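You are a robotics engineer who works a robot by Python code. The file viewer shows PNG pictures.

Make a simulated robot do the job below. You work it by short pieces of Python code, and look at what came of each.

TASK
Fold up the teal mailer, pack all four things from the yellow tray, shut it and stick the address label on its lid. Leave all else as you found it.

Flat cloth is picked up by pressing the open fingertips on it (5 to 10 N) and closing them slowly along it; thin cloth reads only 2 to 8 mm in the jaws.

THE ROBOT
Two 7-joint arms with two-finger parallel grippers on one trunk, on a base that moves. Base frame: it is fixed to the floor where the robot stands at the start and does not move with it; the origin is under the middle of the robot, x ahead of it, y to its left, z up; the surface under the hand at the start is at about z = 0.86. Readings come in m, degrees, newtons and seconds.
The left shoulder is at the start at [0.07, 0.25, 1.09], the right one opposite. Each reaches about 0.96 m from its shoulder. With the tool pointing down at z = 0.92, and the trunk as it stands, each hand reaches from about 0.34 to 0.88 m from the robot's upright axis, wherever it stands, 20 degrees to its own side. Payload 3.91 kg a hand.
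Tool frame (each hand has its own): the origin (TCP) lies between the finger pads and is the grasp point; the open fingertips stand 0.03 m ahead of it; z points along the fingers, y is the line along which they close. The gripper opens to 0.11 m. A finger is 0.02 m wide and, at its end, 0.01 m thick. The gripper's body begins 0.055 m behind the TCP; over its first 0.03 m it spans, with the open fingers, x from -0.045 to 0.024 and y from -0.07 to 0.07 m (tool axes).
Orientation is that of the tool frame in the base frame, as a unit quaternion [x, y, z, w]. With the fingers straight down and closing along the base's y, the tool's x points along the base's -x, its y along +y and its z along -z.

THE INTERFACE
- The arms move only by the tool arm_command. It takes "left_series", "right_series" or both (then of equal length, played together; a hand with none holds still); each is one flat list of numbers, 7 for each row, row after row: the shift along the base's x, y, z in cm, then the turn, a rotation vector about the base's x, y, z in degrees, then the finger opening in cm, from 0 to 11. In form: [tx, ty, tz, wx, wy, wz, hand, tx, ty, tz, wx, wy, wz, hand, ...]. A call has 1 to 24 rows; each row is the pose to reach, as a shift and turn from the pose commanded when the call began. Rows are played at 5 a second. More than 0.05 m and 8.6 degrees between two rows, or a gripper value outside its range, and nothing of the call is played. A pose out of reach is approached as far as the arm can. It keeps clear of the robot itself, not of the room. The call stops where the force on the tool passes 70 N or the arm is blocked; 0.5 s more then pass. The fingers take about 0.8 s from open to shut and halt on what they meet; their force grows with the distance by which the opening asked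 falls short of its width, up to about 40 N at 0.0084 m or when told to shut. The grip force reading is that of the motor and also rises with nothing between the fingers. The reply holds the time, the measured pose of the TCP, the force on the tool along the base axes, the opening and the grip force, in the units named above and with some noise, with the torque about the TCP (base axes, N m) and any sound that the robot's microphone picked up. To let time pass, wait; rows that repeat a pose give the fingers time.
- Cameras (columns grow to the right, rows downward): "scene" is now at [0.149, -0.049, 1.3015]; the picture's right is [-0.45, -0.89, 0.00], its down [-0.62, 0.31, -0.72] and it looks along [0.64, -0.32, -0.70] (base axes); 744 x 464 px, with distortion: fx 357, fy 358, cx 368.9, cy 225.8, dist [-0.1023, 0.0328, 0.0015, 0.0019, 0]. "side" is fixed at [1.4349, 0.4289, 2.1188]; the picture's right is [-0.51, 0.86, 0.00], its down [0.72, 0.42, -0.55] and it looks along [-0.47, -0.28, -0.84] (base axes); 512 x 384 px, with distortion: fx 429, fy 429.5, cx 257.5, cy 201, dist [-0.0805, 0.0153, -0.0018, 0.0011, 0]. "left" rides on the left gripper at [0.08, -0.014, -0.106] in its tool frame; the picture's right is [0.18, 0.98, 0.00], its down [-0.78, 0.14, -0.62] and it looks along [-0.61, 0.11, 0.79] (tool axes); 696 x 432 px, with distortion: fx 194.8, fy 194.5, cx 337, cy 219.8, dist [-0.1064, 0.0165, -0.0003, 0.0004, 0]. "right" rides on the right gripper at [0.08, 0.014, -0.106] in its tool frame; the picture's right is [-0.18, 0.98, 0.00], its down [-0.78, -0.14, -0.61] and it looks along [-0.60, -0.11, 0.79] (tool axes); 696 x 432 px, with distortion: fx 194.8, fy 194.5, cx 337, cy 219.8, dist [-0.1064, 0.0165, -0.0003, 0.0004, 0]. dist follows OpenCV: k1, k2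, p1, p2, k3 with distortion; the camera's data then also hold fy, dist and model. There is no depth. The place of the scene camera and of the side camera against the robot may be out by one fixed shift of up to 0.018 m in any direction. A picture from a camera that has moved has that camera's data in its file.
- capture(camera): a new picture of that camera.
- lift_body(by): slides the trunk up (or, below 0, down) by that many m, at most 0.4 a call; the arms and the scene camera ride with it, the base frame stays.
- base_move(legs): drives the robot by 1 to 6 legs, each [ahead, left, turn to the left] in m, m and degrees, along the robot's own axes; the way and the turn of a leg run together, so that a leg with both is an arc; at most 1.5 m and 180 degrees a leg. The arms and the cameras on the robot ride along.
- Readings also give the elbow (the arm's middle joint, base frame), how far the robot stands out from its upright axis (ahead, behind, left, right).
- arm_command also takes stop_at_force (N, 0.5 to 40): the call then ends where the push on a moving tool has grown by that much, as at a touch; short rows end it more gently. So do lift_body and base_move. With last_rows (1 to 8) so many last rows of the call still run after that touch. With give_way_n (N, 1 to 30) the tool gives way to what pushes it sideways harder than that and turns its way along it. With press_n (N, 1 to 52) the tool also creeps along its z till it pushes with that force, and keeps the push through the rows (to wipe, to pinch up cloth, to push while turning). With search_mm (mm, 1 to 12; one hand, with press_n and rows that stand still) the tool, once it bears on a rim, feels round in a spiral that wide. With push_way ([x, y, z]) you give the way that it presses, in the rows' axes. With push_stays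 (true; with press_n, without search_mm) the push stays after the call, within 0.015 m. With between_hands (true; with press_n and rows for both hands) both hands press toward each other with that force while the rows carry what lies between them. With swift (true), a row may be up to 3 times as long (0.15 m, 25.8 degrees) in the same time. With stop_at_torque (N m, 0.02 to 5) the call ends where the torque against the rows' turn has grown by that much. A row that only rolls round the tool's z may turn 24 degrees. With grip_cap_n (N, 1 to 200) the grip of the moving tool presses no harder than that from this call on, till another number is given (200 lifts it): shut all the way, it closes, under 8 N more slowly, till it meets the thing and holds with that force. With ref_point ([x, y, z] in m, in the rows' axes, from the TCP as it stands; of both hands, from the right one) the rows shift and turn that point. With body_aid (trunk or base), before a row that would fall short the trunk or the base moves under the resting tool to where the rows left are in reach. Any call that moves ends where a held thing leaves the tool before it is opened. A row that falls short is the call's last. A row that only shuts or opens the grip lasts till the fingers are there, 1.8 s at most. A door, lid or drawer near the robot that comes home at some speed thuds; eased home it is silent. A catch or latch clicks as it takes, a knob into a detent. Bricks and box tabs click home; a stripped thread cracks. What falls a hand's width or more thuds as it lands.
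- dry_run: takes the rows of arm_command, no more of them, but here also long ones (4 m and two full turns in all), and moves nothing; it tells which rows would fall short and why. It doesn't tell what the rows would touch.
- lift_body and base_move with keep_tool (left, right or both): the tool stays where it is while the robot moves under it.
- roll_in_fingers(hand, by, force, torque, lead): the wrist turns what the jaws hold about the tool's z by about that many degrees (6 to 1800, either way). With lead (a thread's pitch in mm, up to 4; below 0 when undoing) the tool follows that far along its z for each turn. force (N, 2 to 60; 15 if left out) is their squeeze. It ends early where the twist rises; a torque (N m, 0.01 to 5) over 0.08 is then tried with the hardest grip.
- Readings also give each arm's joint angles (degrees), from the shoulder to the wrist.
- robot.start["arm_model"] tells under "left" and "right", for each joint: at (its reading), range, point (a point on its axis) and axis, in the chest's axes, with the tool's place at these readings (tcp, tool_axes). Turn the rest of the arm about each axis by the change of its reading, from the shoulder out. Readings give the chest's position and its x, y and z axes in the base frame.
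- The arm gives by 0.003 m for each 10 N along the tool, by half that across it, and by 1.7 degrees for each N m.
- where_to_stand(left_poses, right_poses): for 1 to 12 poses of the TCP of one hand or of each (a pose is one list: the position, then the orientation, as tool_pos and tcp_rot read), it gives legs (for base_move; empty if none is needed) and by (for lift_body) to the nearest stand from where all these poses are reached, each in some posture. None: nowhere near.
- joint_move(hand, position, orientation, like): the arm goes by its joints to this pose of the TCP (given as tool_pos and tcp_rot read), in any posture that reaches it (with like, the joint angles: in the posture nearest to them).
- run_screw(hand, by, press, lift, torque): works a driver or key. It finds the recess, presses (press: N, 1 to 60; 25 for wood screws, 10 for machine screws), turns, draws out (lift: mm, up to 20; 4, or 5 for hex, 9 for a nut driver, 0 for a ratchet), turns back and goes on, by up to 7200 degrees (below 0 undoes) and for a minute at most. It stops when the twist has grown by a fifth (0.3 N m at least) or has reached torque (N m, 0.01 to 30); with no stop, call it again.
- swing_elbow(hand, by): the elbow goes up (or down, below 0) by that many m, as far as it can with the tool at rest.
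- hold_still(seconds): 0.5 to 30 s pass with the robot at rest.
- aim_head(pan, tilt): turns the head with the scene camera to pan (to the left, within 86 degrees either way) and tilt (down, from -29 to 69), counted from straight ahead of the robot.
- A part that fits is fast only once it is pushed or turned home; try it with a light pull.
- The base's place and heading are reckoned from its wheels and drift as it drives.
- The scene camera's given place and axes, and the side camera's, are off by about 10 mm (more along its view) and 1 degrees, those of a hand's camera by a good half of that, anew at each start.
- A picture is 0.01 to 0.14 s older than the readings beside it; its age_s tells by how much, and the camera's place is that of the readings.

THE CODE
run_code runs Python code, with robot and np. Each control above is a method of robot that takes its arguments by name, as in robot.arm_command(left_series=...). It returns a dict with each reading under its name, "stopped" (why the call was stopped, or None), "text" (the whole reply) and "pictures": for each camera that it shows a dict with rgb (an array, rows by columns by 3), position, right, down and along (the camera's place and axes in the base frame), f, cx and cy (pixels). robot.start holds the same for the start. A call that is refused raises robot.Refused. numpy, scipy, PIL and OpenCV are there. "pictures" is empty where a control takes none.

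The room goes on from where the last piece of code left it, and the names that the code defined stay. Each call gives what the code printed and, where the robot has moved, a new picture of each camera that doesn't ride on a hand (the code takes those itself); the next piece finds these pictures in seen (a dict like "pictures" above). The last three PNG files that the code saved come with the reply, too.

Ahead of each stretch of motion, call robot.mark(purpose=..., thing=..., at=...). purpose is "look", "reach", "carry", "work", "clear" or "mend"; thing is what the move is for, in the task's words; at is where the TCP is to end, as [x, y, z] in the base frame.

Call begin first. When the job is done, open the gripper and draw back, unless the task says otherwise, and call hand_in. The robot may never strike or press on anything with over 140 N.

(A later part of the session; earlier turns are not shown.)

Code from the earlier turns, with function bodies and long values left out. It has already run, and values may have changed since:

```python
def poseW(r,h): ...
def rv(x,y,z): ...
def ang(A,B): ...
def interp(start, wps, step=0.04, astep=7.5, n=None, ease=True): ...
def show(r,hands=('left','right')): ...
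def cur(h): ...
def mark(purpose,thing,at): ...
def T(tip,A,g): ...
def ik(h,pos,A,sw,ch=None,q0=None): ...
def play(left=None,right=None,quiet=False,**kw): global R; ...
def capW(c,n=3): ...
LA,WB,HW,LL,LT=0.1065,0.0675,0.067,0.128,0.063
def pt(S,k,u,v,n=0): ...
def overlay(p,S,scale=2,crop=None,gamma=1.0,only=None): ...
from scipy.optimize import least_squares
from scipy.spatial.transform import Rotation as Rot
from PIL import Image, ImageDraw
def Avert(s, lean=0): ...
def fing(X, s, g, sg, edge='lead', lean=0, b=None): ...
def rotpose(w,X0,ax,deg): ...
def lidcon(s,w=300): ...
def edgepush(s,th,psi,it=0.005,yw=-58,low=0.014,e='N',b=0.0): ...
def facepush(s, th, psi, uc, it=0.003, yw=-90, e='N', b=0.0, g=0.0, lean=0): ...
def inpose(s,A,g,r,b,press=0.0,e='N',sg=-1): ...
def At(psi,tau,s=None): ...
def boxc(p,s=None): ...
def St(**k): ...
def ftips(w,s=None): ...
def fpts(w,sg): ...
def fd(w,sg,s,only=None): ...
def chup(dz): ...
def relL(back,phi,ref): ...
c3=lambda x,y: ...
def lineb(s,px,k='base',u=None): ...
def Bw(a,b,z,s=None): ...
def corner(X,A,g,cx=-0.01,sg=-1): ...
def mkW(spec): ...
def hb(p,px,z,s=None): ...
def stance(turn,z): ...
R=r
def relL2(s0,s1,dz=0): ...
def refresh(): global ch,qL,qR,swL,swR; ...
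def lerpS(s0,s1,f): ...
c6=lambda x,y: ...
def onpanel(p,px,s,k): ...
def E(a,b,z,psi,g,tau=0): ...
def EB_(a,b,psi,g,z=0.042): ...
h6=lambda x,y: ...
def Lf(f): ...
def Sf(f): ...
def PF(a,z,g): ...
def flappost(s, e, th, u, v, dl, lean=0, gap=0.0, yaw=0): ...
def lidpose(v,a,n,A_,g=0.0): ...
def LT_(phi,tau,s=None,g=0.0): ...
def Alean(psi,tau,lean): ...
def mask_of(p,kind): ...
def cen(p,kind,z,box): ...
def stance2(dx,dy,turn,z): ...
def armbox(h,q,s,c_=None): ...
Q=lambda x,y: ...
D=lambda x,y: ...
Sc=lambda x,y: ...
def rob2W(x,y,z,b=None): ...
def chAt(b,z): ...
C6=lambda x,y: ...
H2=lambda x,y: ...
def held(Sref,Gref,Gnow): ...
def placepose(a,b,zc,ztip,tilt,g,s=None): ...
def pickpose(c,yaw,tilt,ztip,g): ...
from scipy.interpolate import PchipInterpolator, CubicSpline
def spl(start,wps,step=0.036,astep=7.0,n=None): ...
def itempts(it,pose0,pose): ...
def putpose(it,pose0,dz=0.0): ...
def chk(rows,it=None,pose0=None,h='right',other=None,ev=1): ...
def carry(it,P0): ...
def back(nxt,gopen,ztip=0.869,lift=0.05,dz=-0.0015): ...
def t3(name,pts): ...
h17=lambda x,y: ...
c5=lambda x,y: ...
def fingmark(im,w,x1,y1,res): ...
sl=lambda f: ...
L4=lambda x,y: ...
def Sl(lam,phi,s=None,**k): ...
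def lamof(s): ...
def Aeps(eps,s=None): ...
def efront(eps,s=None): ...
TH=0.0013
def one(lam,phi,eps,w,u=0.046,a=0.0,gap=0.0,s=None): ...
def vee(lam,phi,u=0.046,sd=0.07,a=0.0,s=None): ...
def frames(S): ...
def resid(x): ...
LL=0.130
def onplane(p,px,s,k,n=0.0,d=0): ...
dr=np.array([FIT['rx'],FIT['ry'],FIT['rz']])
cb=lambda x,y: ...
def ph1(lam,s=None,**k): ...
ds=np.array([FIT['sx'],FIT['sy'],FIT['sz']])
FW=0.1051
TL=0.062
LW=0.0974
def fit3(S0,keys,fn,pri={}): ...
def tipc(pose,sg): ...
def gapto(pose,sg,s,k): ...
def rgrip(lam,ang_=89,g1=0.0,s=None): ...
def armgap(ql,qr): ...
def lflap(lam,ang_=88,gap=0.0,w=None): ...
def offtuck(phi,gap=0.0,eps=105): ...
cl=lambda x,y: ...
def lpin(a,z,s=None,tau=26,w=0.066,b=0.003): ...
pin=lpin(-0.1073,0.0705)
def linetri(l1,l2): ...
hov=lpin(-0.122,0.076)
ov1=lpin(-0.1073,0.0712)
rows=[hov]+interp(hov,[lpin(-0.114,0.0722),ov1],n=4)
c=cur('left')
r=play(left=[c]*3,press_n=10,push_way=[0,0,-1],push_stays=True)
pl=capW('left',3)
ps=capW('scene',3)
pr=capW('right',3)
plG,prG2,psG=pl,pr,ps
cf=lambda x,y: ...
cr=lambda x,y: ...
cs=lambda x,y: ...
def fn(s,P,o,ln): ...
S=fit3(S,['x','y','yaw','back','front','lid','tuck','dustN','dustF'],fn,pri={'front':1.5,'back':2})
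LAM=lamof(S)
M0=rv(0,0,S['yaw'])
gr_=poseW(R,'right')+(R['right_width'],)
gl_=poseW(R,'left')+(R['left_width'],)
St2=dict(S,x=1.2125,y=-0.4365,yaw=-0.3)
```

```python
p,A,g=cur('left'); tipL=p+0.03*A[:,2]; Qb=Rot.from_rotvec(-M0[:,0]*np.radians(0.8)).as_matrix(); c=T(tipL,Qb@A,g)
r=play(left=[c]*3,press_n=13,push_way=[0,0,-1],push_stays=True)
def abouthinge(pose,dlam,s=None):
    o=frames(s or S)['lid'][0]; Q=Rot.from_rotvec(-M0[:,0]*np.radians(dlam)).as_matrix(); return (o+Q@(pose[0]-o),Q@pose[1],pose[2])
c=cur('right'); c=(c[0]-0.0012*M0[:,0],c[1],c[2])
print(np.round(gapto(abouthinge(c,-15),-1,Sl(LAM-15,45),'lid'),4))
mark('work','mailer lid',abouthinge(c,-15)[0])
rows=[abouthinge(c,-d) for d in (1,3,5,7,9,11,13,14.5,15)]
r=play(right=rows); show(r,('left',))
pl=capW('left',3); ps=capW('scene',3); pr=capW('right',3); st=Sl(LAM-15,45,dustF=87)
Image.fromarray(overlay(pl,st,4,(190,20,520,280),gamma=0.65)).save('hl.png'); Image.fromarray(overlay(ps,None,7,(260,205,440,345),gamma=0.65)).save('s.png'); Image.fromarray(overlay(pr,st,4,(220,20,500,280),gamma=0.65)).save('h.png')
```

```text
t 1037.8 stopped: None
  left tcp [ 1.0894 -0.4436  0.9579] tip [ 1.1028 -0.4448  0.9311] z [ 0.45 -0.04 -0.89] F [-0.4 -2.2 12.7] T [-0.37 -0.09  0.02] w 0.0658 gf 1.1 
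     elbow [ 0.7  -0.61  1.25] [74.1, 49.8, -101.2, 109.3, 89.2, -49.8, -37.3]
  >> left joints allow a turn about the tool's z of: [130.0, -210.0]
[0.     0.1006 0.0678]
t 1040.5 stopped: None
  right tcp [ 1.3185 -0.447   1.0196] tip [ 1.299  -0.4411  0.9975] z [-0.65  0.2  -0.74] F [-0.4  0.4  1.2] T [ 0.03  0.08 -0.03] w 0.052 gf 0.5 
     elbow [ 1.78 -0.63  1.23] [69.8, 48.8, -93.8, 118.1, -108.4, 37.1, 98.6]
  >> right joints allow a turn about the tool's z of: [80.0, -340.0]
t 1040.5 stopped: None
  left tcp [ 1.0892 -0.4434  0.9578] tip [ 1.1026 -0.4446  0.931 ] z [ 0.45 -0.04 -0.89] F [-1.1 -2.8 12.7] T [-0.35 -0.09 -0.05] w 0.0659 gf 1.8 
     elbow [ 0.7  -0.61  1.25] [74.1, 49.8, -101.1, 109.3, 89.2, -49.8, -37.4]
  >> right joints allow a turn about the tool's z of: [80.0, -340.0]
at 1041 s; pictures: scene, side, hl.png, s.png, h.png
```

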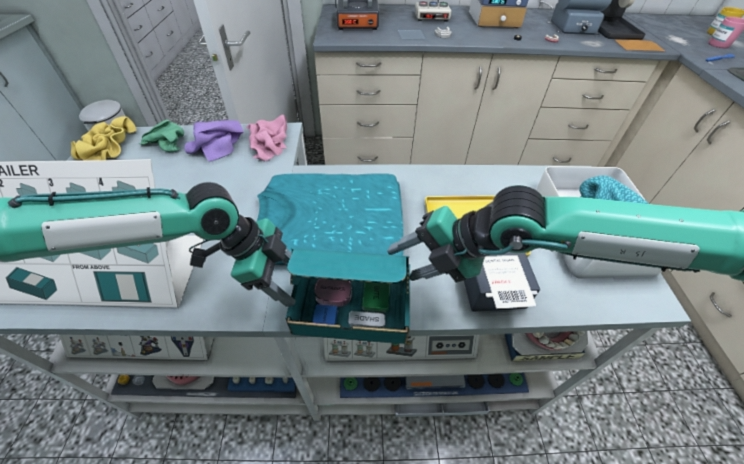

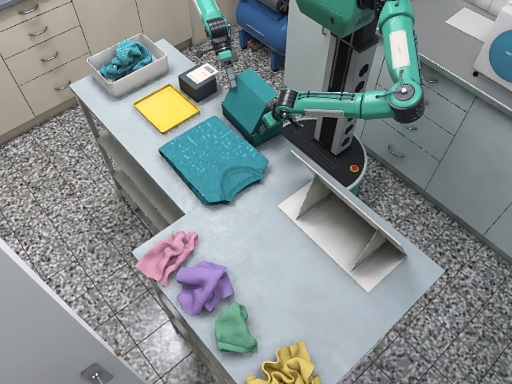

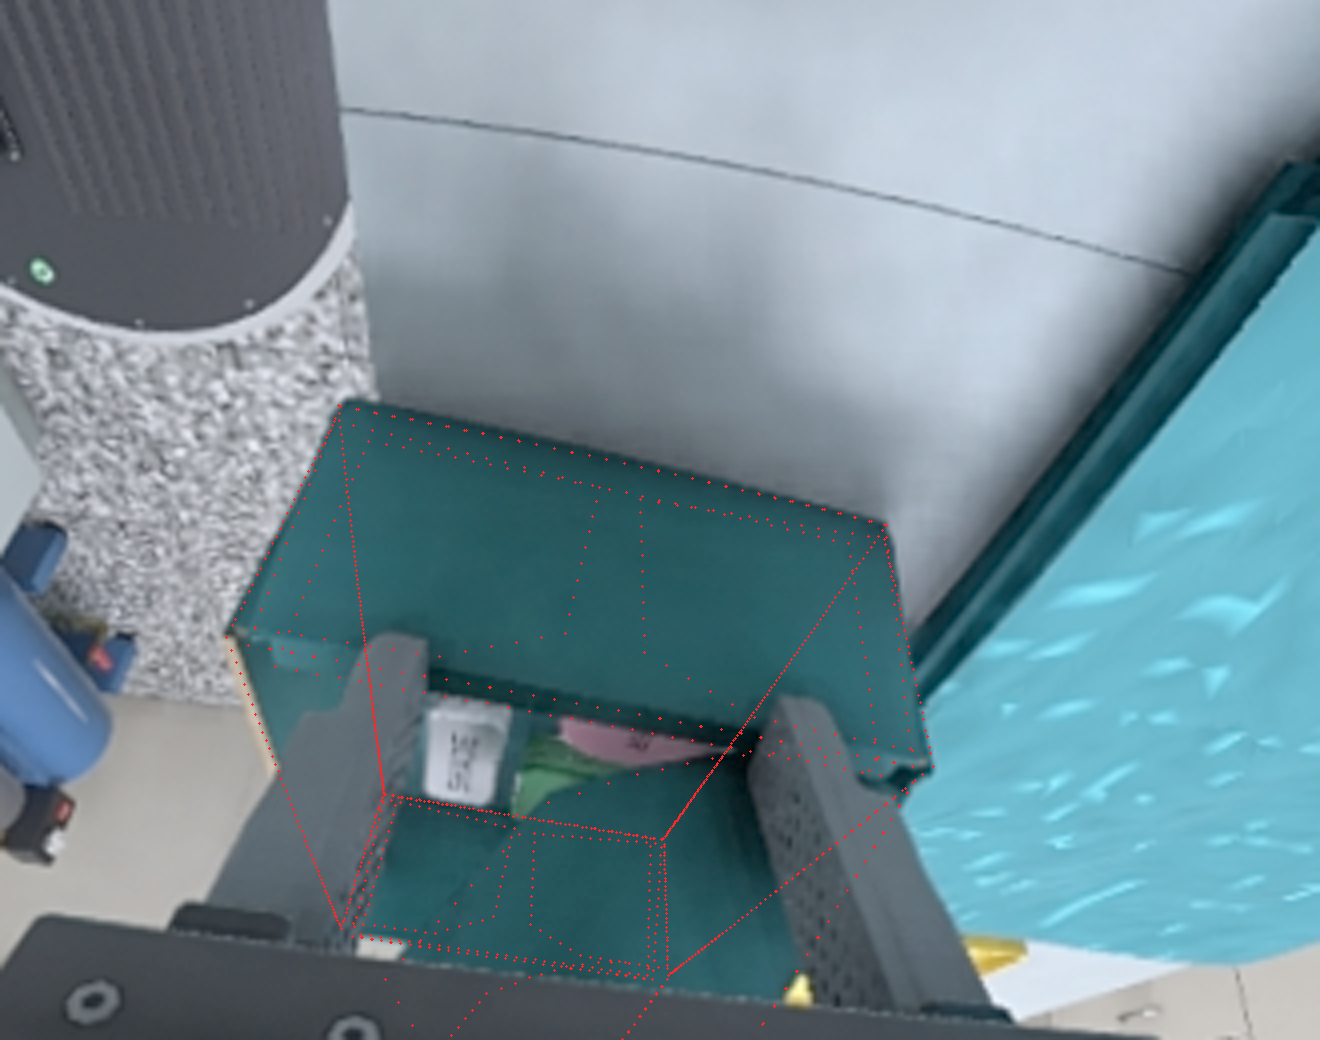

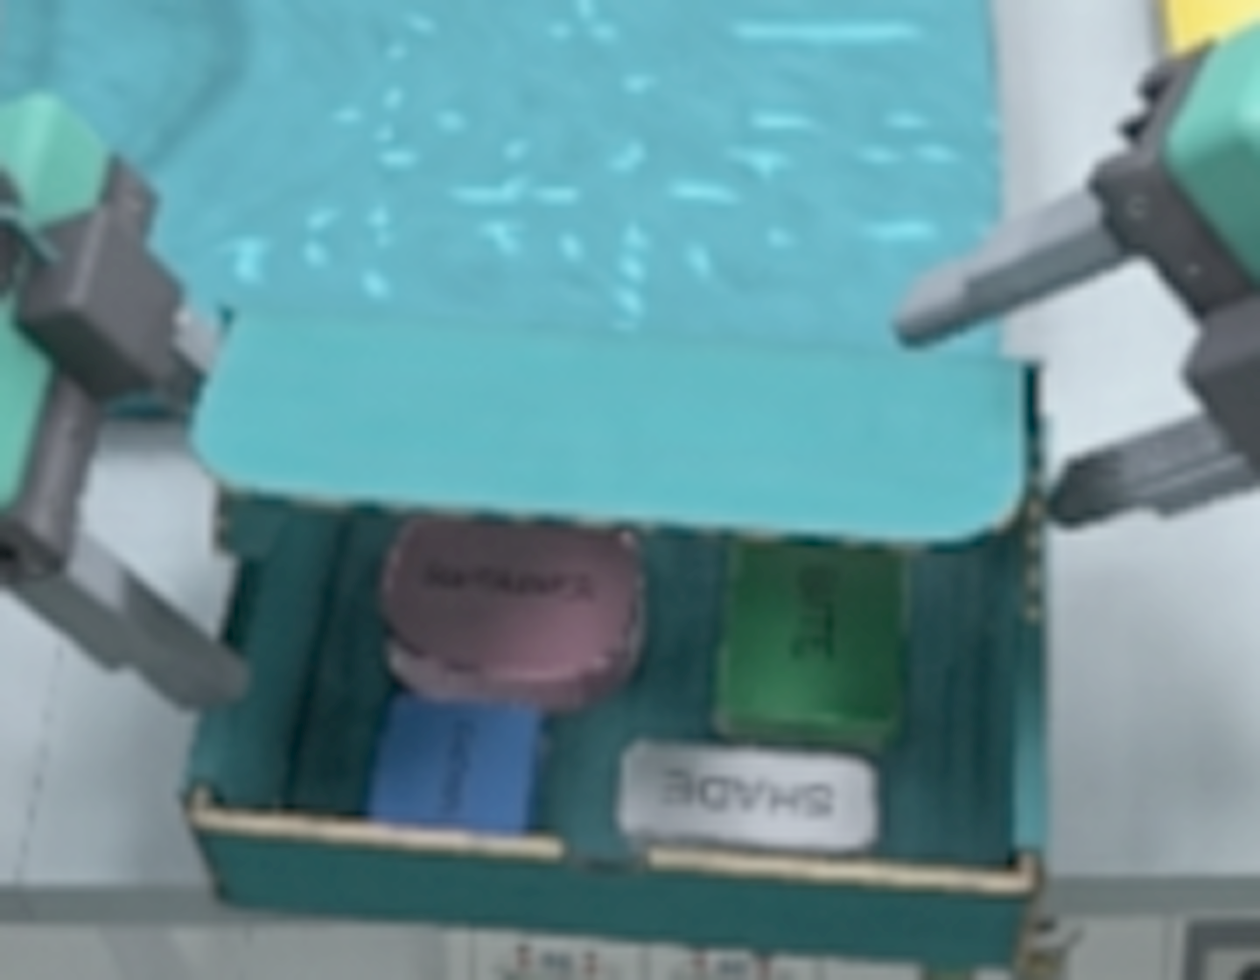

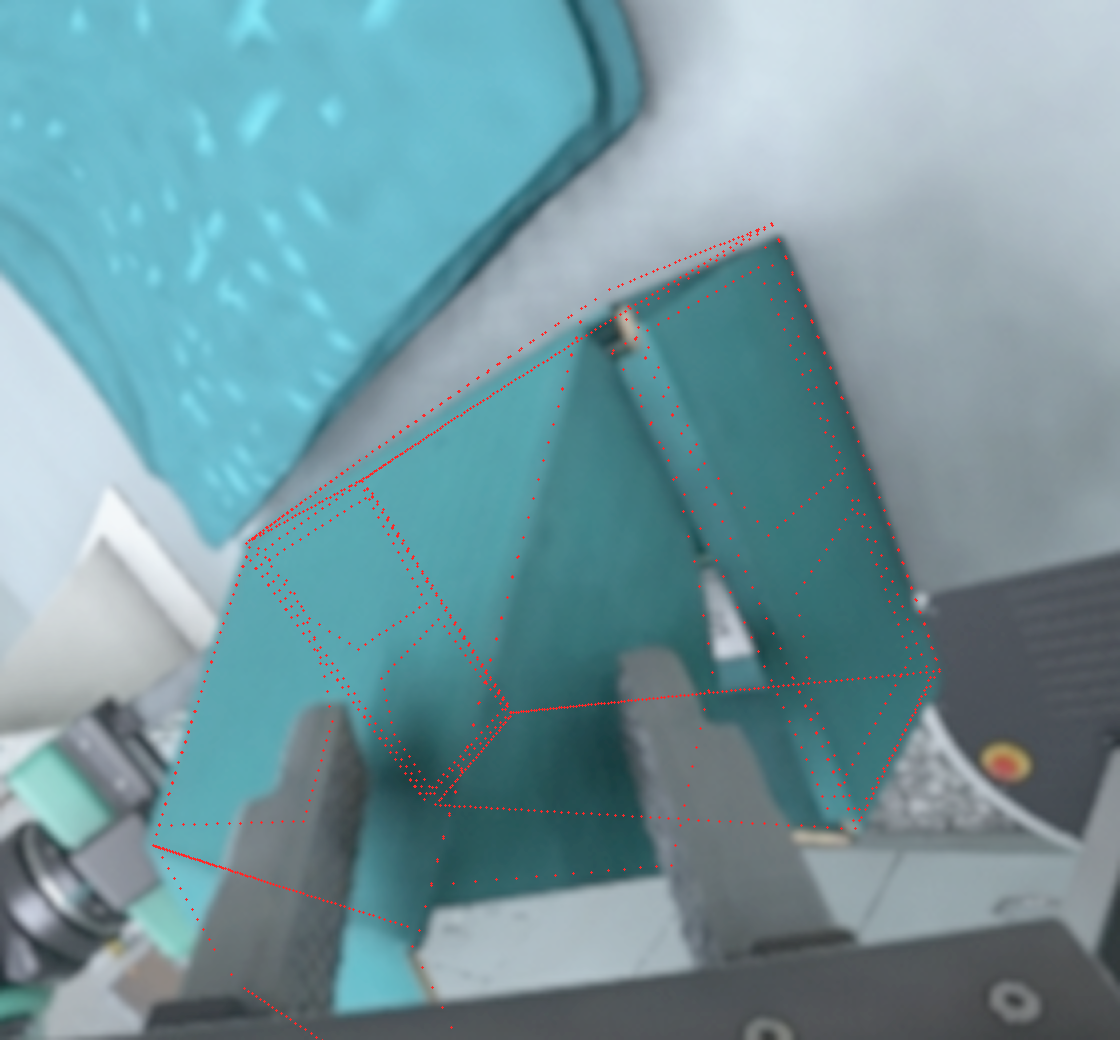

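```python
S=dict(S,x=S['x']+0.0003,y=S['y']-0.0006,yaw=S['yaw']-0.2); M0=rv(0,0,S['yaw']); LAM=58.0
def rvee(lam,phi,u=0.044,sd=0.045,a=0.04,psi=15,tau=12,g1=0.0,g2=0.0,w=None):
    st=Sl(lam,phi); P2=pt(st,'lid',LL-sd,a,-TH); P1=pt(st,'tuck',u,a,-TH); L_=np.linalg.norm(P1-P2); P1=P1+M0[:,0]*L_*np.tan(np.radians(psi))
    y=(P1-P2)/np.linalg.norm(P1-P2); x0=M0[:,0]-y*(y@M0[:,0]); x0/=np.linalg.norm(x0); z0=np.cross(x0,y)
    z=z0*np.cos(np.radians(tau))-x0*np.sin(np.radians(tau)); A=np.c_[np.cross(y,z),y,z]
    def f(x):
        po=T(x[:3],A,x[3]); d1=gapto(po,-1,st,'lid'); d2=gapto(po,1,st,'tuck')
        return np.r_[(d1[0]-g1)*100,(d2[0]-g2)*100,(d2[1]-u)*10,(x[:3]-(P1+P2)/2)@M0[:,0]*10,(d1[1]-(LL-sd))*(10 if w is None else 0.1),0 if w is None else (x[3]-w)*100]
    x=least_squares(f,np.r_[(P1+P2)/2,np.linalg.norm(P1-P2)]).x; return T(x[:3],A,x[3])
qr0=np.array(R['right_joint angles']); ql=np.array(R['left_joint angles'])
for psi,tau,sd in ((0,0,.05),(15,10,.05),(25,15,.05),(25,15,.065),(15,20,.05)):
    print(psi,tau,sd); q=qr0
    for lam,phi in ((47,45),(41,75),(33,101),(25,101)):
        w=rvee(lam,phi,psi=psi,tau=tau,sd=sd); q,e=ik('right',w[0],w[1],0,q0=q); print('   ',lam,phi,round(w[2],4),w[1][:,2].round(2),q.round(0),round(e,2),armgap(ql,q),round(min(boxc(c,S)[2] for c in tipc(w,1)),4))
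```

```text
0 0 0.05
    47 45 0.0879 [-0.04 -0.44 -0.9 ] [ 80.  19. -96.  92. -74.  87. 166.] 0.0 0.104 0.1646
    41 75 0.0762 [-0.01 -0.11 -0.99] [ 110.    6. -134.  105.  -67.   47.  172.] 0.17 0.103 0.1285
    33 101 0.062 [ 0.02  0.23 -0.97] [ 121.   -9. -147.  107.  -61.   29.  172.] 4.1 0.091 0.0952
    25 101 0.062 [ 0.03  0.36 -0.93] [ 119.  -10. -147.  107.  -64.   29.  172.] 6.71 0.082 0.076
15 10 0.05
    47 45 0.091 [-0.21 -0.46 -0.87] [ 79.  25. -95.  95. -70.  80. 147.] 0.0 0.124 0.1646
    41 75 0.0841 [-0.18 -0.14 -0.97] [ 79.  27. -97. 108. -93.  73. 160.] 0.0 0.121 0.1269
    33 101 0.0691 [-0.15  0.19 -0.97] [  74.   28.  -97.  118. -122.   75.  172.] 0.01 0.116 0.0932
    25 101 0.0691 [-0.14  0.33 -0.93] [  64.   28.  -92.  121. -137.   82.  172.] 0.02 0.113 0.074
25 15 0.05
    47 45 0.097 [-0.28 -0.5  -0.82] [ 78.  28. -95.  95. -66.  79. 134.] 0.0 0.134 0.1646
    41 75 0.0929 [-0.25 -0.19 -0.95] [ 78.  30. -97. 108. -89.  70. 145.] 0.0 0.129 0.1261
    33 101 0.0768 [-0.22  0.13 -0.97] [  77.   30. -100.  118. -116.   67.  159.] 0.0 0.124 0.0922
    25 101 0.0768 [-0.21  0.27 -0.94] [  75.   30. -103.  121. -130.   69.  166.] 0.0 0.121 0.0731
25 15 0.065
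    47 45 0.1126 [-0.28 -0.54 -0.79] [ 77.  27. -95.  92. -63.  81. 131.] 0.0 0.136 0.1646
    41 75 0.0982 [-0.26 -0.28 -0.92] [ 78.  30. -96. 103. -82.  71. 140.] 0.0 0.131 0.1285
    33 101 0.0889 [-0.24 -0.01 -0.97] [  76.   31.  -99.  112. -104.   67.  151.] 0.0 0.125 0.0931
    25 101 0.0889 [-0.23  0.12 -0.97] [  75.   31. -101.  116. -117.   66.  158.] 0.0 0.123 0.0739
15 20 0.05
    47 45 0.091 [-0.37 -0.46 -0.81] [ 78.  30. -95.  97. -65.  73. 143.] 0.0 0.143 0.1646
    41 75 0.0789 [-0.34 -0.16 -0.92] [ 78.  32. -97. 109. -89.  64. 154.] 0.0 0.14 0.1285
    33 101 0.0642 [-0.32  0.16 -0.94] [  76.   33. -100.  119. -119.   62.  169.] 0.0 0.136 0.0952
    25 101 0.0642 [-0.31  0.28 -0.91] [  69.   33.  -98.  122. -134.   66.  172.] 0.01 0.133 0.0762
at 1041 s; pictures: none, as the robot has not moved
```

```python
VK=dict(psi=25,tau=15,sd=0.058,a=0.025)
L1=47.0
c=cur('right'); c1=abouthinge(c,-(LAM-L1)); st=Sl(L1,45,dustF=88)
v0=rvee(L1,45,g2=0.005,**VK)
def inner(po,sg): return po[0]+0.03*po[1][:,2]+sg*po[1][:,1]*po[2]/2
a0,b0,a1,b1=inner(c1,-1),inner(c1,1),inner(v0,-1),inner(v0,1)
print(boxc(a0,S),boxc(b0,S),boxc(a1,S),boxc(b1,S),v0[2])
fb=PchipInterpolator([0,0.25,0.55,0.8,1],[b0,Bw(0.118,-0.018,0.122),Bw(0.120,-0.040,0.165),Bw(0.098,-0.056,0.180),b1])
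fa=lambda t:a0+(a1-a0)*np.interp(t,[0,0.3,1],[0,0.1,1])
def trans(t):
    pa,pb=fa(t),fb(t); y=pb-pa; w=np.linalg.norm(y); y/=w
    z=c1[1][:,2]*(1-t)+v0[1][:,2]*t; z-=y*(z@y); z/=np.linalg.norm(z); A=np.c_[np.cross(y,z),y,z]
    po=T((pa+pb)/2,A,w); d=gapto(po,-1,st,'lid')[0]; return (po[0]+frames(st)['lid'][3]*d,A,w)
ts=np.linspace(0,1,201); Ps=[trans(t) for t in ts]
Lc=np.r_[0,np.cumsum([max(ang(a[1],b[1])/6.5,np.linalg.norm(a[0]-b[0])/0.02,abs(a[2]-b[2])/0.008) for a,b in zip(Ps[:-1],Ps[1:])])]
n=int(np.ceil(Lc[-1]))+1; wts=np.ones(n); wts[0]=.6; wts[-1]=.5
TR=[trans(float(np.interp(s_,Lc,ts))) for s_ in np.cumsum(wts)/wts.sum()*Lc[-1]]
q=qr0
for w in TR:
    q,e=ik('right',w[0],w[1],-5,q0=q); print(round(w[2],4),np.round(gapto(w,-1,st,'lid'),4),boxc(tipc(w,1).mean(0),S),fd(w,1,st),q.round(0),round(e,2))
```

```text
[0.0708 0.0154 0.1417] [0.1046 0.0035 0.1042] [0.0242 0.0198 0.1278] [ 0.0702 -0.0675  0.1737] 0.10887712918093927
0.0532 [0.     0.1003 0.0669] [ 0.1096 -0.0007  0.1017] 0.0047 [  61.   49.  -88.  122. -126.   41.  104.] 0.0
0.0555 [0.     0.1004 0.0661] [ 0.1131 -0.0052  0.1042] 0.0074 [  64.   48.  -89.  121. -120.   47.  104.] 0.0
0.0579 [-0.      0.1005  0.0652] [ 0.1163 -0.0097  0.1074] 0.0103 [  67.   46.  -89.  120. -113.   52.  104.] 0.0
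0.0604 [0.     0.1006 0.0643] [ 0.119  -0.0142  0.1111] 0.0128 [  69.   44.  -89.  118. -107.   57.  104.] 0.0
0.0626 [-0.      0.1006  0.0633] [ 0.1209 -0.0189  0.1154] 0.0144 [  70.   42.  -89.  115. -101.   62.  105.] 0.0
0.0644 [0.     0.1006 0.0622] [ 0.1217 -0.0236  0.1201] 0.0149 [ 71.  40. -89. 112. -95.  65. 105.] 0.0
0.0662 [-0.      0.1005  0.061 ] [ 0.122  -0.0276  0.1256] 0.0172 [ 72.  38. -89. 109. -90.  69. 106.] 0.0
0.0693 [-0.      0.0999  0.0584] [ 0.1223 -0.0308  0.1317] 0.0199 [ 73.  36. -89. 106. -85.  74. 107.] 0.0
0.0731 [-0.      0.0992  0.0558] [ 0.1225 -0.034   0.1385] 0.0232 [ 74.  33. -89. 102. -81.  79. 108.] 0.0
0.0781 [-0.      0.0984  0.0529] [ 0.1228 -0.0373  0.146 ] 0.024 [ 74.  31. -89.  98. -76.  83. 108.] 0.0
0.0848 [-0.      0.0973  0.0495] [ 0.123  -0.0411  0.1545] 0.0222 [ 74.  29. -89.  94. -72.  87. 110.] 0.0
0.0926 [0.     0.0961 0.0456] [ 0.1232 -0.045   0.1622] 0.022 [ 74.  27. -89.  91. -69.  89. 111.] 0.0
0.1004 [-0.      0.0946  0.0407] [ 0.1211 -0.0499  0.1691] 0.0217 [ 74.  27. -89.  90. -66.  91. 113.] 0.0
0.1056 [0.     0.0799 0.0488] [ 0.1116 -0.0555  0.1771] 0.0197 [ 74.  26. -89.  88. -63.  91. 118.] 0.0
0.1091 [-0.      0.0786  0.042 ] [ 0.0968 -0.0623  0.1808] 0.0147 [ 74.  26. -90.  89. -63.  88. 125.] 0.0
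0.1095 [-0.      0.0772  0.0353] [ 0.08   -0.0687  0.1783] 0.0085 [ 74.  26. -90.  92. -66.  84. 132.] 0.0
0.1089 [0.     0.0767 0.0325] [ 0.0721 -0.0712  0.1755] 0.0059 [ 74.  26. -90.  93. -68.  82. 136.] 0.0
at 1041 s; pictures: none, as the robot has not moved
```

```python
VK=dict(psi=26,tau=15,sd=0.050,a=0.028)
v0=rvee(L1,45,g2=0.005,**VK); a1,b1=inner(v0,-1),inner(v0,1); print(v0[2])
fb=PchipInterpolator([0,0.25,0.55,0.8,1],[b0,Bw(0.118,-0.018,0.122),Bw(0.119,-0.040,0.163),Bw(0.098,-0.056,0.179),b1])
Ps=[trans(t) for t in ts]
Lc=np.r_[0,np.cumsum([max(ang(a[1],b[1])/7.0,np.linalg.norm(a[0]-b[0])/0.02) for a,b in zip(Ps[:-1],Ps[1:])])]
n=int(np.ceil(Lc[-1]))+1; wts=np.ones(n); wts[0]=.7; wts[-1]=.5
TR=[trans(float(np.interp(s_,Lc,ts))) for s_ in np.cumsum(wts)/wts.sum()*Lc[-1]]
m=n-3; Wv=np.r_[np.linspace(c1[2],v0[2],m+1)[1:],[v0[2]]*3]
TR=[(w[0]+w[1][:,1]*(g-w[2])/2,w[1],g) for w,g in zip(TR,Wv)]
q=qr0
for w in TR:
    q,e=ik('right',w[0],w[1],-5,q0=q); print(round(w[2],4),np.round(gapto(w,-1,st,'lid'),4),boxc(tipc(w,1).mean(0),S),fd(w,1,st),q.round(0),round(e,2))
rows=[abouthinge(c,-d) for d in (1.5,4,6.5,9,LAM-L1)]+TR
if min(fd(w,1,st) for w in TR)>0.004 and np.diff(Wv[:m]).min()>0.0031:
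    mark('work','mailer lid',v0[0])
    r=play(right=rows); show(r,('left',))
    pl=capW('left',3); ps=capW('scene',3); pr=capW('right',3)
    Image.fromarray(overlay(pl,st,4,(190,20,520,280),gamma=0.65)).save('hl.png'); Image.fromarray(overlay(ps,None,7,(260,205,440,345),gamma=0.65)).save('s.png'); Image.fromarray(overlay(pr,st,4,(190,20,500,280),gamma=0.65)).save('h.png')
```

```text
0.10062419348712484
0.0559 [0.     0.1004 0.0668] [ 0.1119 -0.0021  0.1005] 0.0066 [  62.   49.  -89.  122. -125.   42.  104.] 0.0
0.06 [-0.      0.1007  0.066 ] [ 0.1168 -0.0076  0.1027] 0.011 [  65.   47.  -89.  121. -119.   48.  104.] 0.0
0.0641 [-0.      0.1009  0.0651] [ 0.1215 -0.0133  0.106 ] 0.0153 [  67.   45.  -89.  119. -112.   54.  104.] 0.0
0.0681 [-0.      0.1011  0.0641] [ 0.1255 -0.0194  0.1103] 0.019 [  69.   43.  -89.  117. -105.   59.  104.] 0.0
0.0722 [-0.      0.1013  0.063 ] [ 0.1285 -0.0259  0.1152] 0.0218 [ 70.  42. -89. 115. -99.  63. 105.] 0.0
0.0762 [-0.      0.1014  0.0619] [ 0.1308 -0.0325  0.121 ] 0.0254 [ 72.  40. -89. 112. -93.  67. 106.] 0.0
0.0803 [-0.      0.1012  0.0594] [ 0.1321 -0.0374  0.1286] 0.0301 [ 73.  37. -89. 108. -88.  72. 107.] 0.0
0.0844 [-0.      0.101   0.0566] [ 0.1325 -0.0415  0.1373] 0.0348 [ 74.  35. -89. 105. -83.  77. 108.] 0.0
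0.0884 [0.     0.1006 0.0536] [ 0.1319 -0.0449  0.1467] 0.0329 [ 74.  32. -89. 101. -78.  82. 109.] 0.0
0.0925 [0.     0.1001 0.0498] [ 0.1296 -0.0476  0.1567] 0.0286 [ 74.  30. -89.  96. -73.  86. 110.] 0.0
0.0966 [0.     0.0993 0.0437] [ 0.1236 -0.0502  0.1665] 0.0232 [ 74.  28. -89.  92. -68.  89. 112.] 0.0
0.1006 [0.     0.0852 0.0515] [ 0.114  -0.0558  0.1751] 0.0194 [ 74.  26. -89.  90. -65.  90. 117.] 0.0
0.1006 [-0.      0.0852  0.045 ] [ 0.0977 -0.0609  0.1791] 0.0138 [ 74.  26. -89.  90. -64.  88. 124.] 0.0
0.1006 [0.     0.0852 0.0383] [ 0.0809 -0.0678  0.1775] 0.0079 [ 75.  26. -90.  93. -67.  84. 132.] 0.0
0.1006 [-0.      0.0853  0.0356] [ 0.0735 -0.0712  0.1754] 0.0059 [ 75.  27. -90.  95. -69.  82. 136.] 0.0
t 1045.0 stopped: None
  right tcp [ 1.2655 -0.4709  1.0403] tip [ 1.2572 -0.4859  1.0157] z [-0.28 -0.5  -0.82] F [0.5 0.7 0.9] T [ 0.04  0.01 -0.04] w 0.1005 gf 0.0 
     elbow [ 1.65 -0.52  1.26] [79.9, 26.4, -96.5, 95.6, -64.7, 77.1, 134.3]
  >> right joints allow a turn about the tool's z of: [70.0, -310.0]
t 1045.0 stopped: None
  left tcp [ 1.089  -0.4435  0.9592] tip [ 1.1023 -0.4448  0.9323] z [ 0.44 -0.04 -0.9 ] F [-1.1 -2.4 12.8] T [-0.36 -0.11 -0.02] w 0.0659 gf 0.8 
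     elbow [ 0.7  -0.61  1.25] [74.0, 49.6, -101.3, 109.0, 89.0, -49.9, -37.1]
  >> right joints allow a turn about the tool's z of: [70.0, -310.0]
at 1045 s; pictures: scene, side, hl.png, s.png, h.png
```

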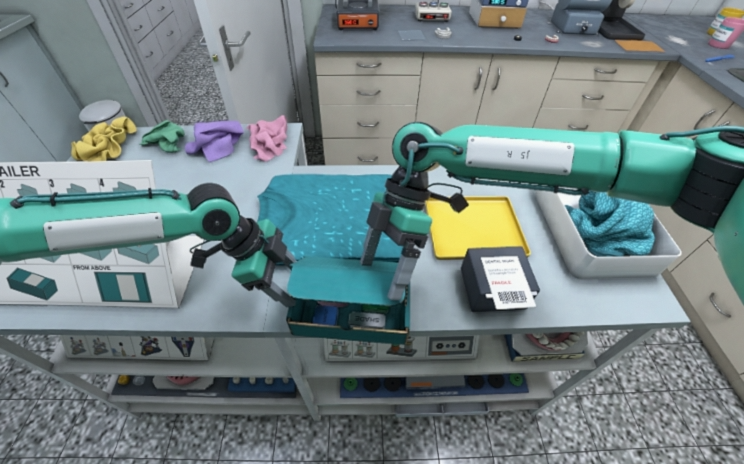

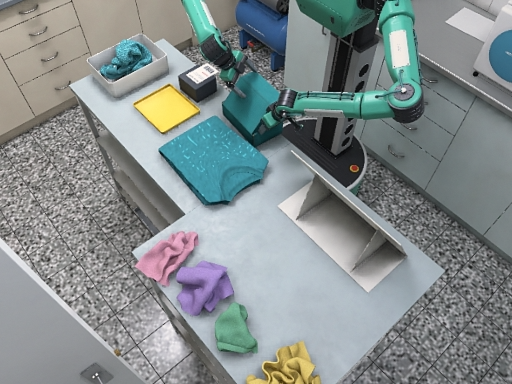

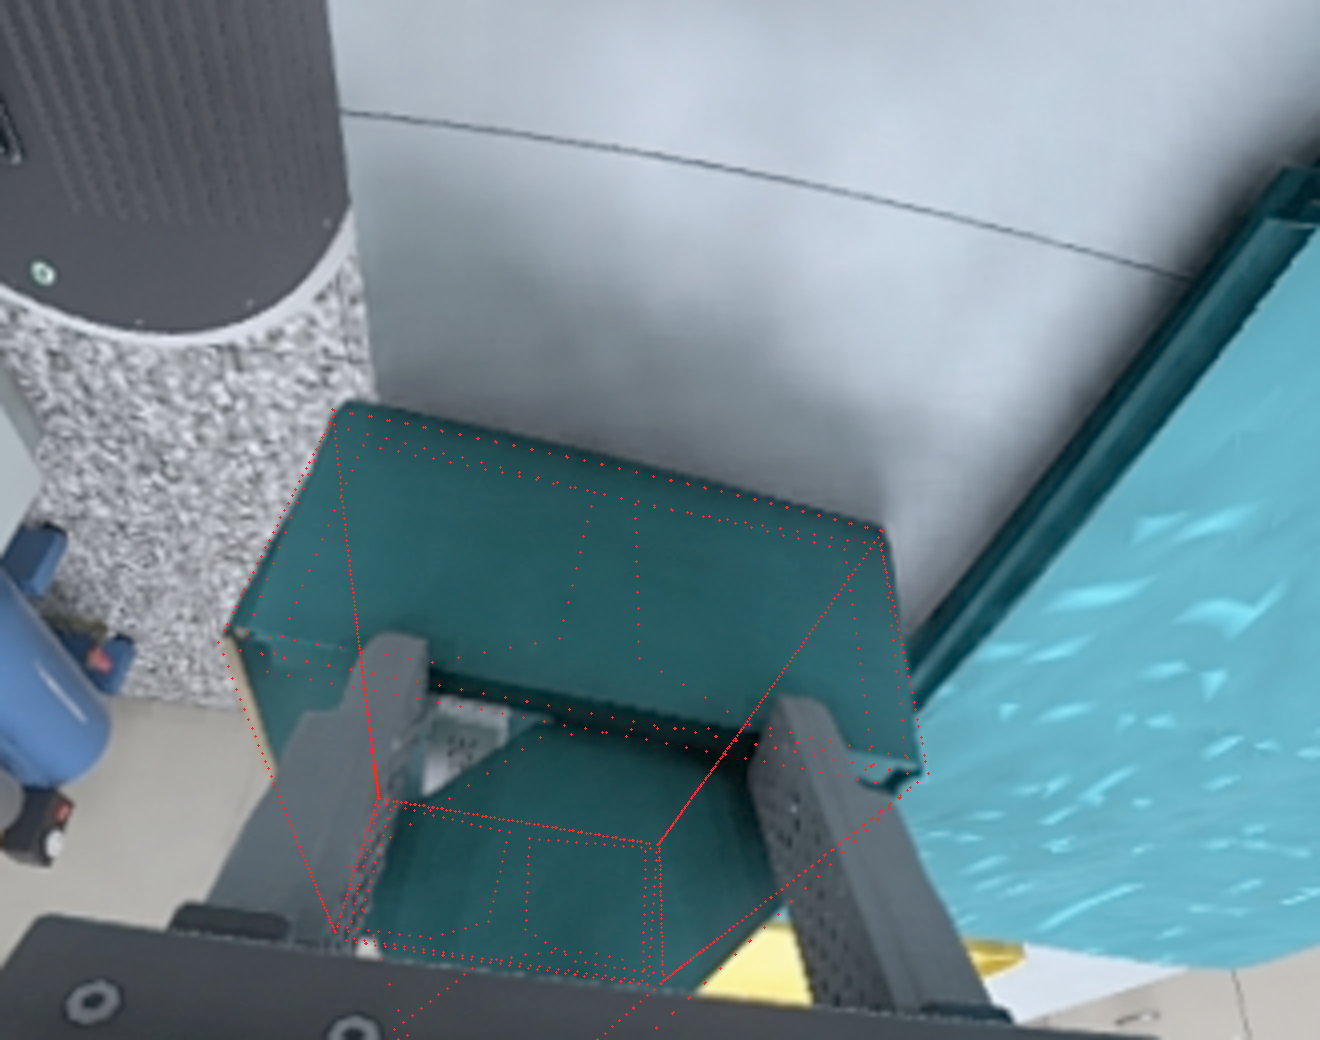

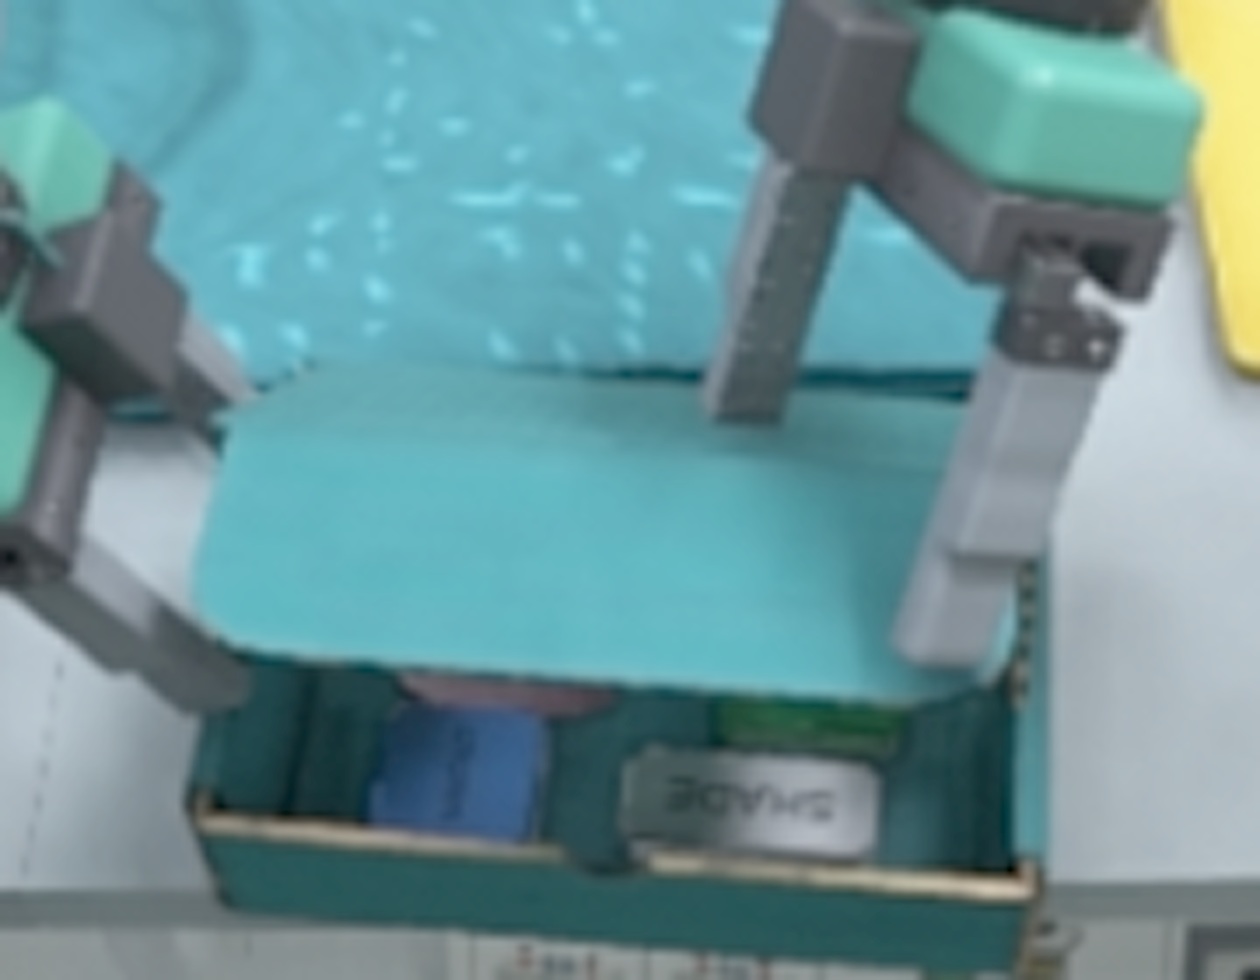

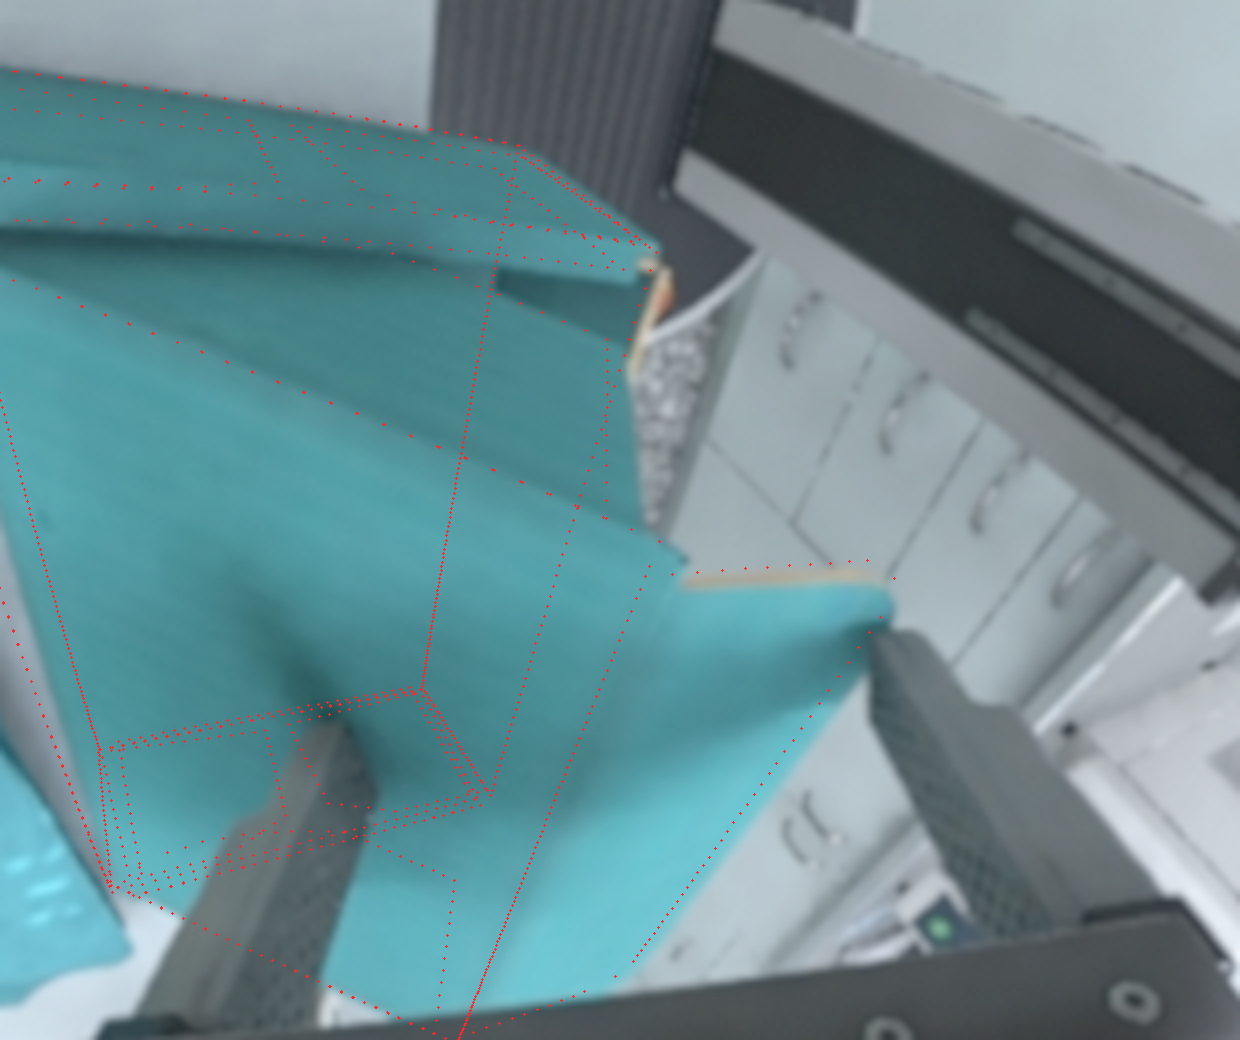

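```python
prH,psH,plH=pr,ps,pl
cr=lambda x,y:(190+(x+.5)/4-.5,20+(y+.5)/4-.5)
def fn(s,P,o,ln):
    o(plH,P('base',-LA-.0012,-WB,-.0012),cf(343,403)); o(plH,P('base',-LA-.0012,WB,-.0012),cf(885,528)); o(plH,P('back',.065,-FW),cf(921,772),.6); o(plH,P('front',.065,-.103),cf(230,633),.6)
    o(prH,P('front',.067,FW),cr(665,268),1,dr); o(prH,P('base',LA+.0012,-WB,-.0012),cr(522,148),1,dr); ln(prH,P('base',LA+.0012,WB,-.0012),P('base',LA+.0012,-WB,-.0012),cr(100,80),1,dr)
    o(prH,P('lid',LL,LW+.001),cr(690,560),.7,dr); o(prH,P('tuck',0.001,.0915),cr(685,582),.7,dr); o(prH,P('tuck',0.047,.0915),cr(868,570),.5,dr); o(prH,P('dustF',.0574,.104),cr(628,345),.4,dr)
    for px in (cr(860,685),cr(640,965)): ln(prH,P('tuck',TL,-.08,-.0012),P('tuck',TL,.08,-.0012),px,1,dr)
    for px in (cr(0,510),cr(100,880)): ln(prH,P('lid',0,-.1,-.0012),P('lid',0,.1,-.0012),px,.7,dr)
    o(psH,P('front',.067,-FW),cs(197,820),1.5,ds); o(psH,P('front',.067,FW),cs(1030,882),1.5,ds)
    for px in (cs(300,652),cs(850,695)): ln(psH,P('tuck',TL,-.08),P('tuck',TL,.08),px,1.5,ds)
    for px in (cs(300,425),cs(900,466)): ln(psH,P('lid',LL,-.09,-.001),P('lid',LL,.09,-.001),px,.7,ds)
S=fit3(dict(st),['x','y','yaw','back','front','lid','tuck','LL'],fn,pri={'front':1.5,'back':2,'LL':0.002}); LAM=lamof(S); M0=rv(0,0,S['yaw']); LL=S['LL']
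gr_=poseW(R,'right')+(R['right_width'],); print(gapto(gr_,-1,S,'lid'),gapto(gr_,1,S,'tuck'))
print('front top',boxc(pt(S,'front',.067,0),S),'hinge',boxc(pt(S,'lid',0,0),S))
for lam,phi in ((34,96),(32,98),(30,98),(28,98),(25,98),(22,98),(30,102),(30,94)):
    print(lam,phi,boxc(pt(Sl(lam,phi),'tuck',TL,0,-TH),S))
```

```text
{'x': 1.2099, 'y': -0.4545, 'yaw': -5.6347, 'back': 87.2689, 'front': 86.0416, 'lid': 43.8491, 'tuck': 46.9202, 'LL': 0.1301} lam 48.9
[-0.4 -1.5  1.4 -0.2  0.4 -1.1  0.4  0.3 -0.1 -2.8  1.2 -0.5  1.9 -0.8
 -1.9 -1.9  1.2  1.8  0.6  0.7  0.8  0.5 -0.5  0.7 -2.2 -1.7 -0.5 -2.3
  1.  -0.6 -0.7  0.7  0.4  0.1  1.2  0.1]
(np.float64(-0.00021259145124540827), np.float64(0.08387728450611583), np.float64(0.03586791771250869)) (np.float64(0.0023293047540679213), np.float64(0.04960171386181571), np.float64(0.08095225609908704))
front top [ 0.     -0.0721  0.0668] hinge [-0.      0.0707  0.0669]
34 96 [-0.     -0.0675  0.0856]
32 98 [-0.     -0.0661  0.0798]
30 98 [-0.     -0.0664  0.075 ]
28 98 [-0.     -0.0666  0.0702]
25 98 [ 0.     -0.0666  0.063 ]
22 98 [-0.     -0.0662  0.0558]
30 102 [ 0.     -0.0624  0.0734]
30 94 [-0.     -0.0704  0.0768]
at 1045 s; pictures: none, as the robot has not moved
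```

```python
VK=dict(psi=27,tau=15,sd=0.049,a=0.026,u=0.045)
seq=[(48,53),(46.5,61),(45,69),(43,77),(41,85),(38.5,92),(36,98),(34,102),(32.5,104)]
nat=[rvee(l,p,**VK) for l,p in seq]; print([round(w[2],4) for w in nat])
Wv=np.linspace(cur('right')[2],nat[-1][2],9)[1:]; Wv=np.r_[Wv,Wv[-1]]
VR=[rvee(l,p,w=g,**VK) for (l,p),g in zip(seq,Wv)]; VR=[(w[0],w[1],g) for w,g in zip(VR,Wv)]
q=np.array(R['right_joint angles']); prev=cur('right')
for (l,p),w in zip(seq,VR):
    st=Sl(l,p); q,e=ik('right',w[0],w[1],0,q0=q); print(l,p,round(w[2],4),round(ang(prev[1],w[1]),1),round(np.linalg.norm(prev[0]-w[0]),3),np.round(gapto(w,-1,st,'lid'),4),np.round(gapto(w,1,st,'tuck'),4),q.round(0),round(e,2)); prev=w
for l,p in ((28,104),(24,103)):
    w=rvee(l,p,w=Wv[-1],**VK); q,e=ik('right',w[0],w[1],0,q0=q); print(l,p,q.round(0),round(e,2),np.round([boxc(c,S) for c in tipc(w,1)],4).tolist(),boxc(pt(Sl(l,p),'tuck',TL,0,-TH),S))
```

```text
[np.float64(0.0957), np.float64(0.0924), np.float64(0.0982), np.float64(0.0939), np.float64(0.0892), np.float64(0.0848), np.float64(0.0808), np.float64(0.078), np.float64(0.0766)]
48 53 0.0976 3.3 0.006 [0.     0.0801 0.0337] [-0.      0.0459  0.0781] [ 79.  27. -95.  96. -69.  76. 135.] 0.0
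46.5 61 0.0946 5.3 0.006 [0.     0.0799 0.0337] [-0.      0.0461  0.0766] [ 79.  27. -96. 100. -75.  74. 138.] 0.0
45 69 0.0916 5.3 0.006 [0.     0.089  0.0171] [-0.      0.0461  0.0751] [ 79.  28. -96. 103. -81.  71. 141.] 0.0
43 77 0.0886 5.7 0.007 [0.     0.088  0.0169] [-0.      0.0462  0.0735] [ 79.  28. -97. 107. -88.  70. 145.] 0.0
41 85 0.0856 5.7 0.007 [0.     0.0869 0.0165] [0.     0.0467 0.0717] [ 78.  28. -98. 110. -96.  68. 149.] 0.0
38.5 92 0.0826 5.7 0.007 [0.     0.0859 0.0162] [0.     0.0472 0.0701] [  78.   28.  -99.  113. -104.   68.  153.] 0.0
36 98 0.0796 5.2 0.007 [0.     0.0851 0.016 ] [0.     0.0476 0.0685] [  77.   28. -100.  115. -112.   68.  157.] 0.0
34 102 0.0766 3.8 0.005 [0.     0.0852 0.016 ] [0.     0.0473 0.0672] [  77.   28. -101.  117. -117.   68.  160.] 0.0
32.5 104 0.0766 2.4 0.004 [0.     0.0842 0.0157] [0.     0.0482 0.0668] [  76.   28. -101.  118. -121.   68.  162.] 0.0
28 104 [  75.   27. -103.  120. -128.   69.  166.] 0.0 [[0.0505, -0.0667, 0.0832], [0.0546, -0.0742, 0.0803], [0.0668, -0.0571, 0.0816], [0.0709, -0.0646, 0.0787]] [-0.     -0.0605  0.0682]
24 103 [  75.   27. -105.  121. -134.   71.  168.] 0.0 [[0.0507, -0.0682, 0.0743], [0.0547, -0.0755, 0.0709], [0.067, -0.0586, 0.0732], [0.0711, -0.0659, 0.0699]] [-0.     -0.0613  0.0592]
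at 1045 s; pictures: none, as the robot has not moved
```

```python
seq=[(48,52),(46.5,60),(45,69),(43,78),(40.5,87),(38,94.5),(35,101),(32.5,104)]
g0=cur('right')[2]; Wv=np.r_[g0,np.linspace(g0,0.0760,7)[1:],0.0760]; print(Wv)
VR=[rvee(l,p,w=g,**VK) for (l,p),g in zip(seq,Wv)]; VR=[(w[0],w[1],g) for w,g in zip(VR,Wv)]
print([np.round(gapto(w,1,Sl(l,p),'tuck')[1],4) for w,(l,p) in zip(VR,seq)])
mark('work','lid tuck',VR[-1][0])
r=play(right=VR+[VR[-1]]); show(r,('left',))
pl=capW('left',3); ps=capW('scene',3); pr=capW('right',3); st=Sl(32.5,104)
Image.fromarray(overlay(pl,st,4,(190,20,520,280),gamma=0.65)).save('hl.png'); Image.fromarray(overlay(ps,None,7,(260,205,440,345),gamma=0.65)).save('s.png'); Image.fromarray(overlay(pr,st,4,(190,20,500,280),gamma=0.65)).save('h.png')
```

```text
[0.1006 0.0965 0.0924 0.0883 0.0842 0.0801 0.076  0.076 ]
[np.float64(0.0471), np.float64(0.0468), np.float64(0.0465), np.float64(0.0463), np.float64(0.0465), np.float64(0.0466), np.float64(0.0465), np.float64(0.0478)]
t 1047.1 stopped: None
  right tcp [ 1.254  -0.4927  0.9933] tip [ 1.2477 -0.4873  0.9645] z [-0.21  0.18 -0.96] F [ 0.7 -2.3  0.7] T [-0.11 -0.04 -0.05] w 0.0781 gf 1.1 
     elbow [ 1.65 -0.52  1.28] [83.3, 25.9, -108.9, 118.4, -119.2, 63.0, 166.1]
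  >> right joints allow a turn about the tool's z of: [60.0, -360.0]
t 1047.1 stopped: None
  left tcp [ 1.0894 -0.4405  0.9579] tip [ 1.1028 -0.4413  0.931 ] z [ 0.44 -0.03 -0.9 ] F [-2.4 -0.7 12.2] T [ 0.16 -0.13  0.03] w 0.0658 gf 0.1 
     elbow [ 0.7  -0.6   1.25] [73.7, 49.5, -101.4, 109.1, 87.6, -49.1, -36.6]
  >> right joints allow a turn about the tool's z of: [60.0, -360.0]
at 1047 s; pictures: scene, side, hl.png, s.png, h.png
```

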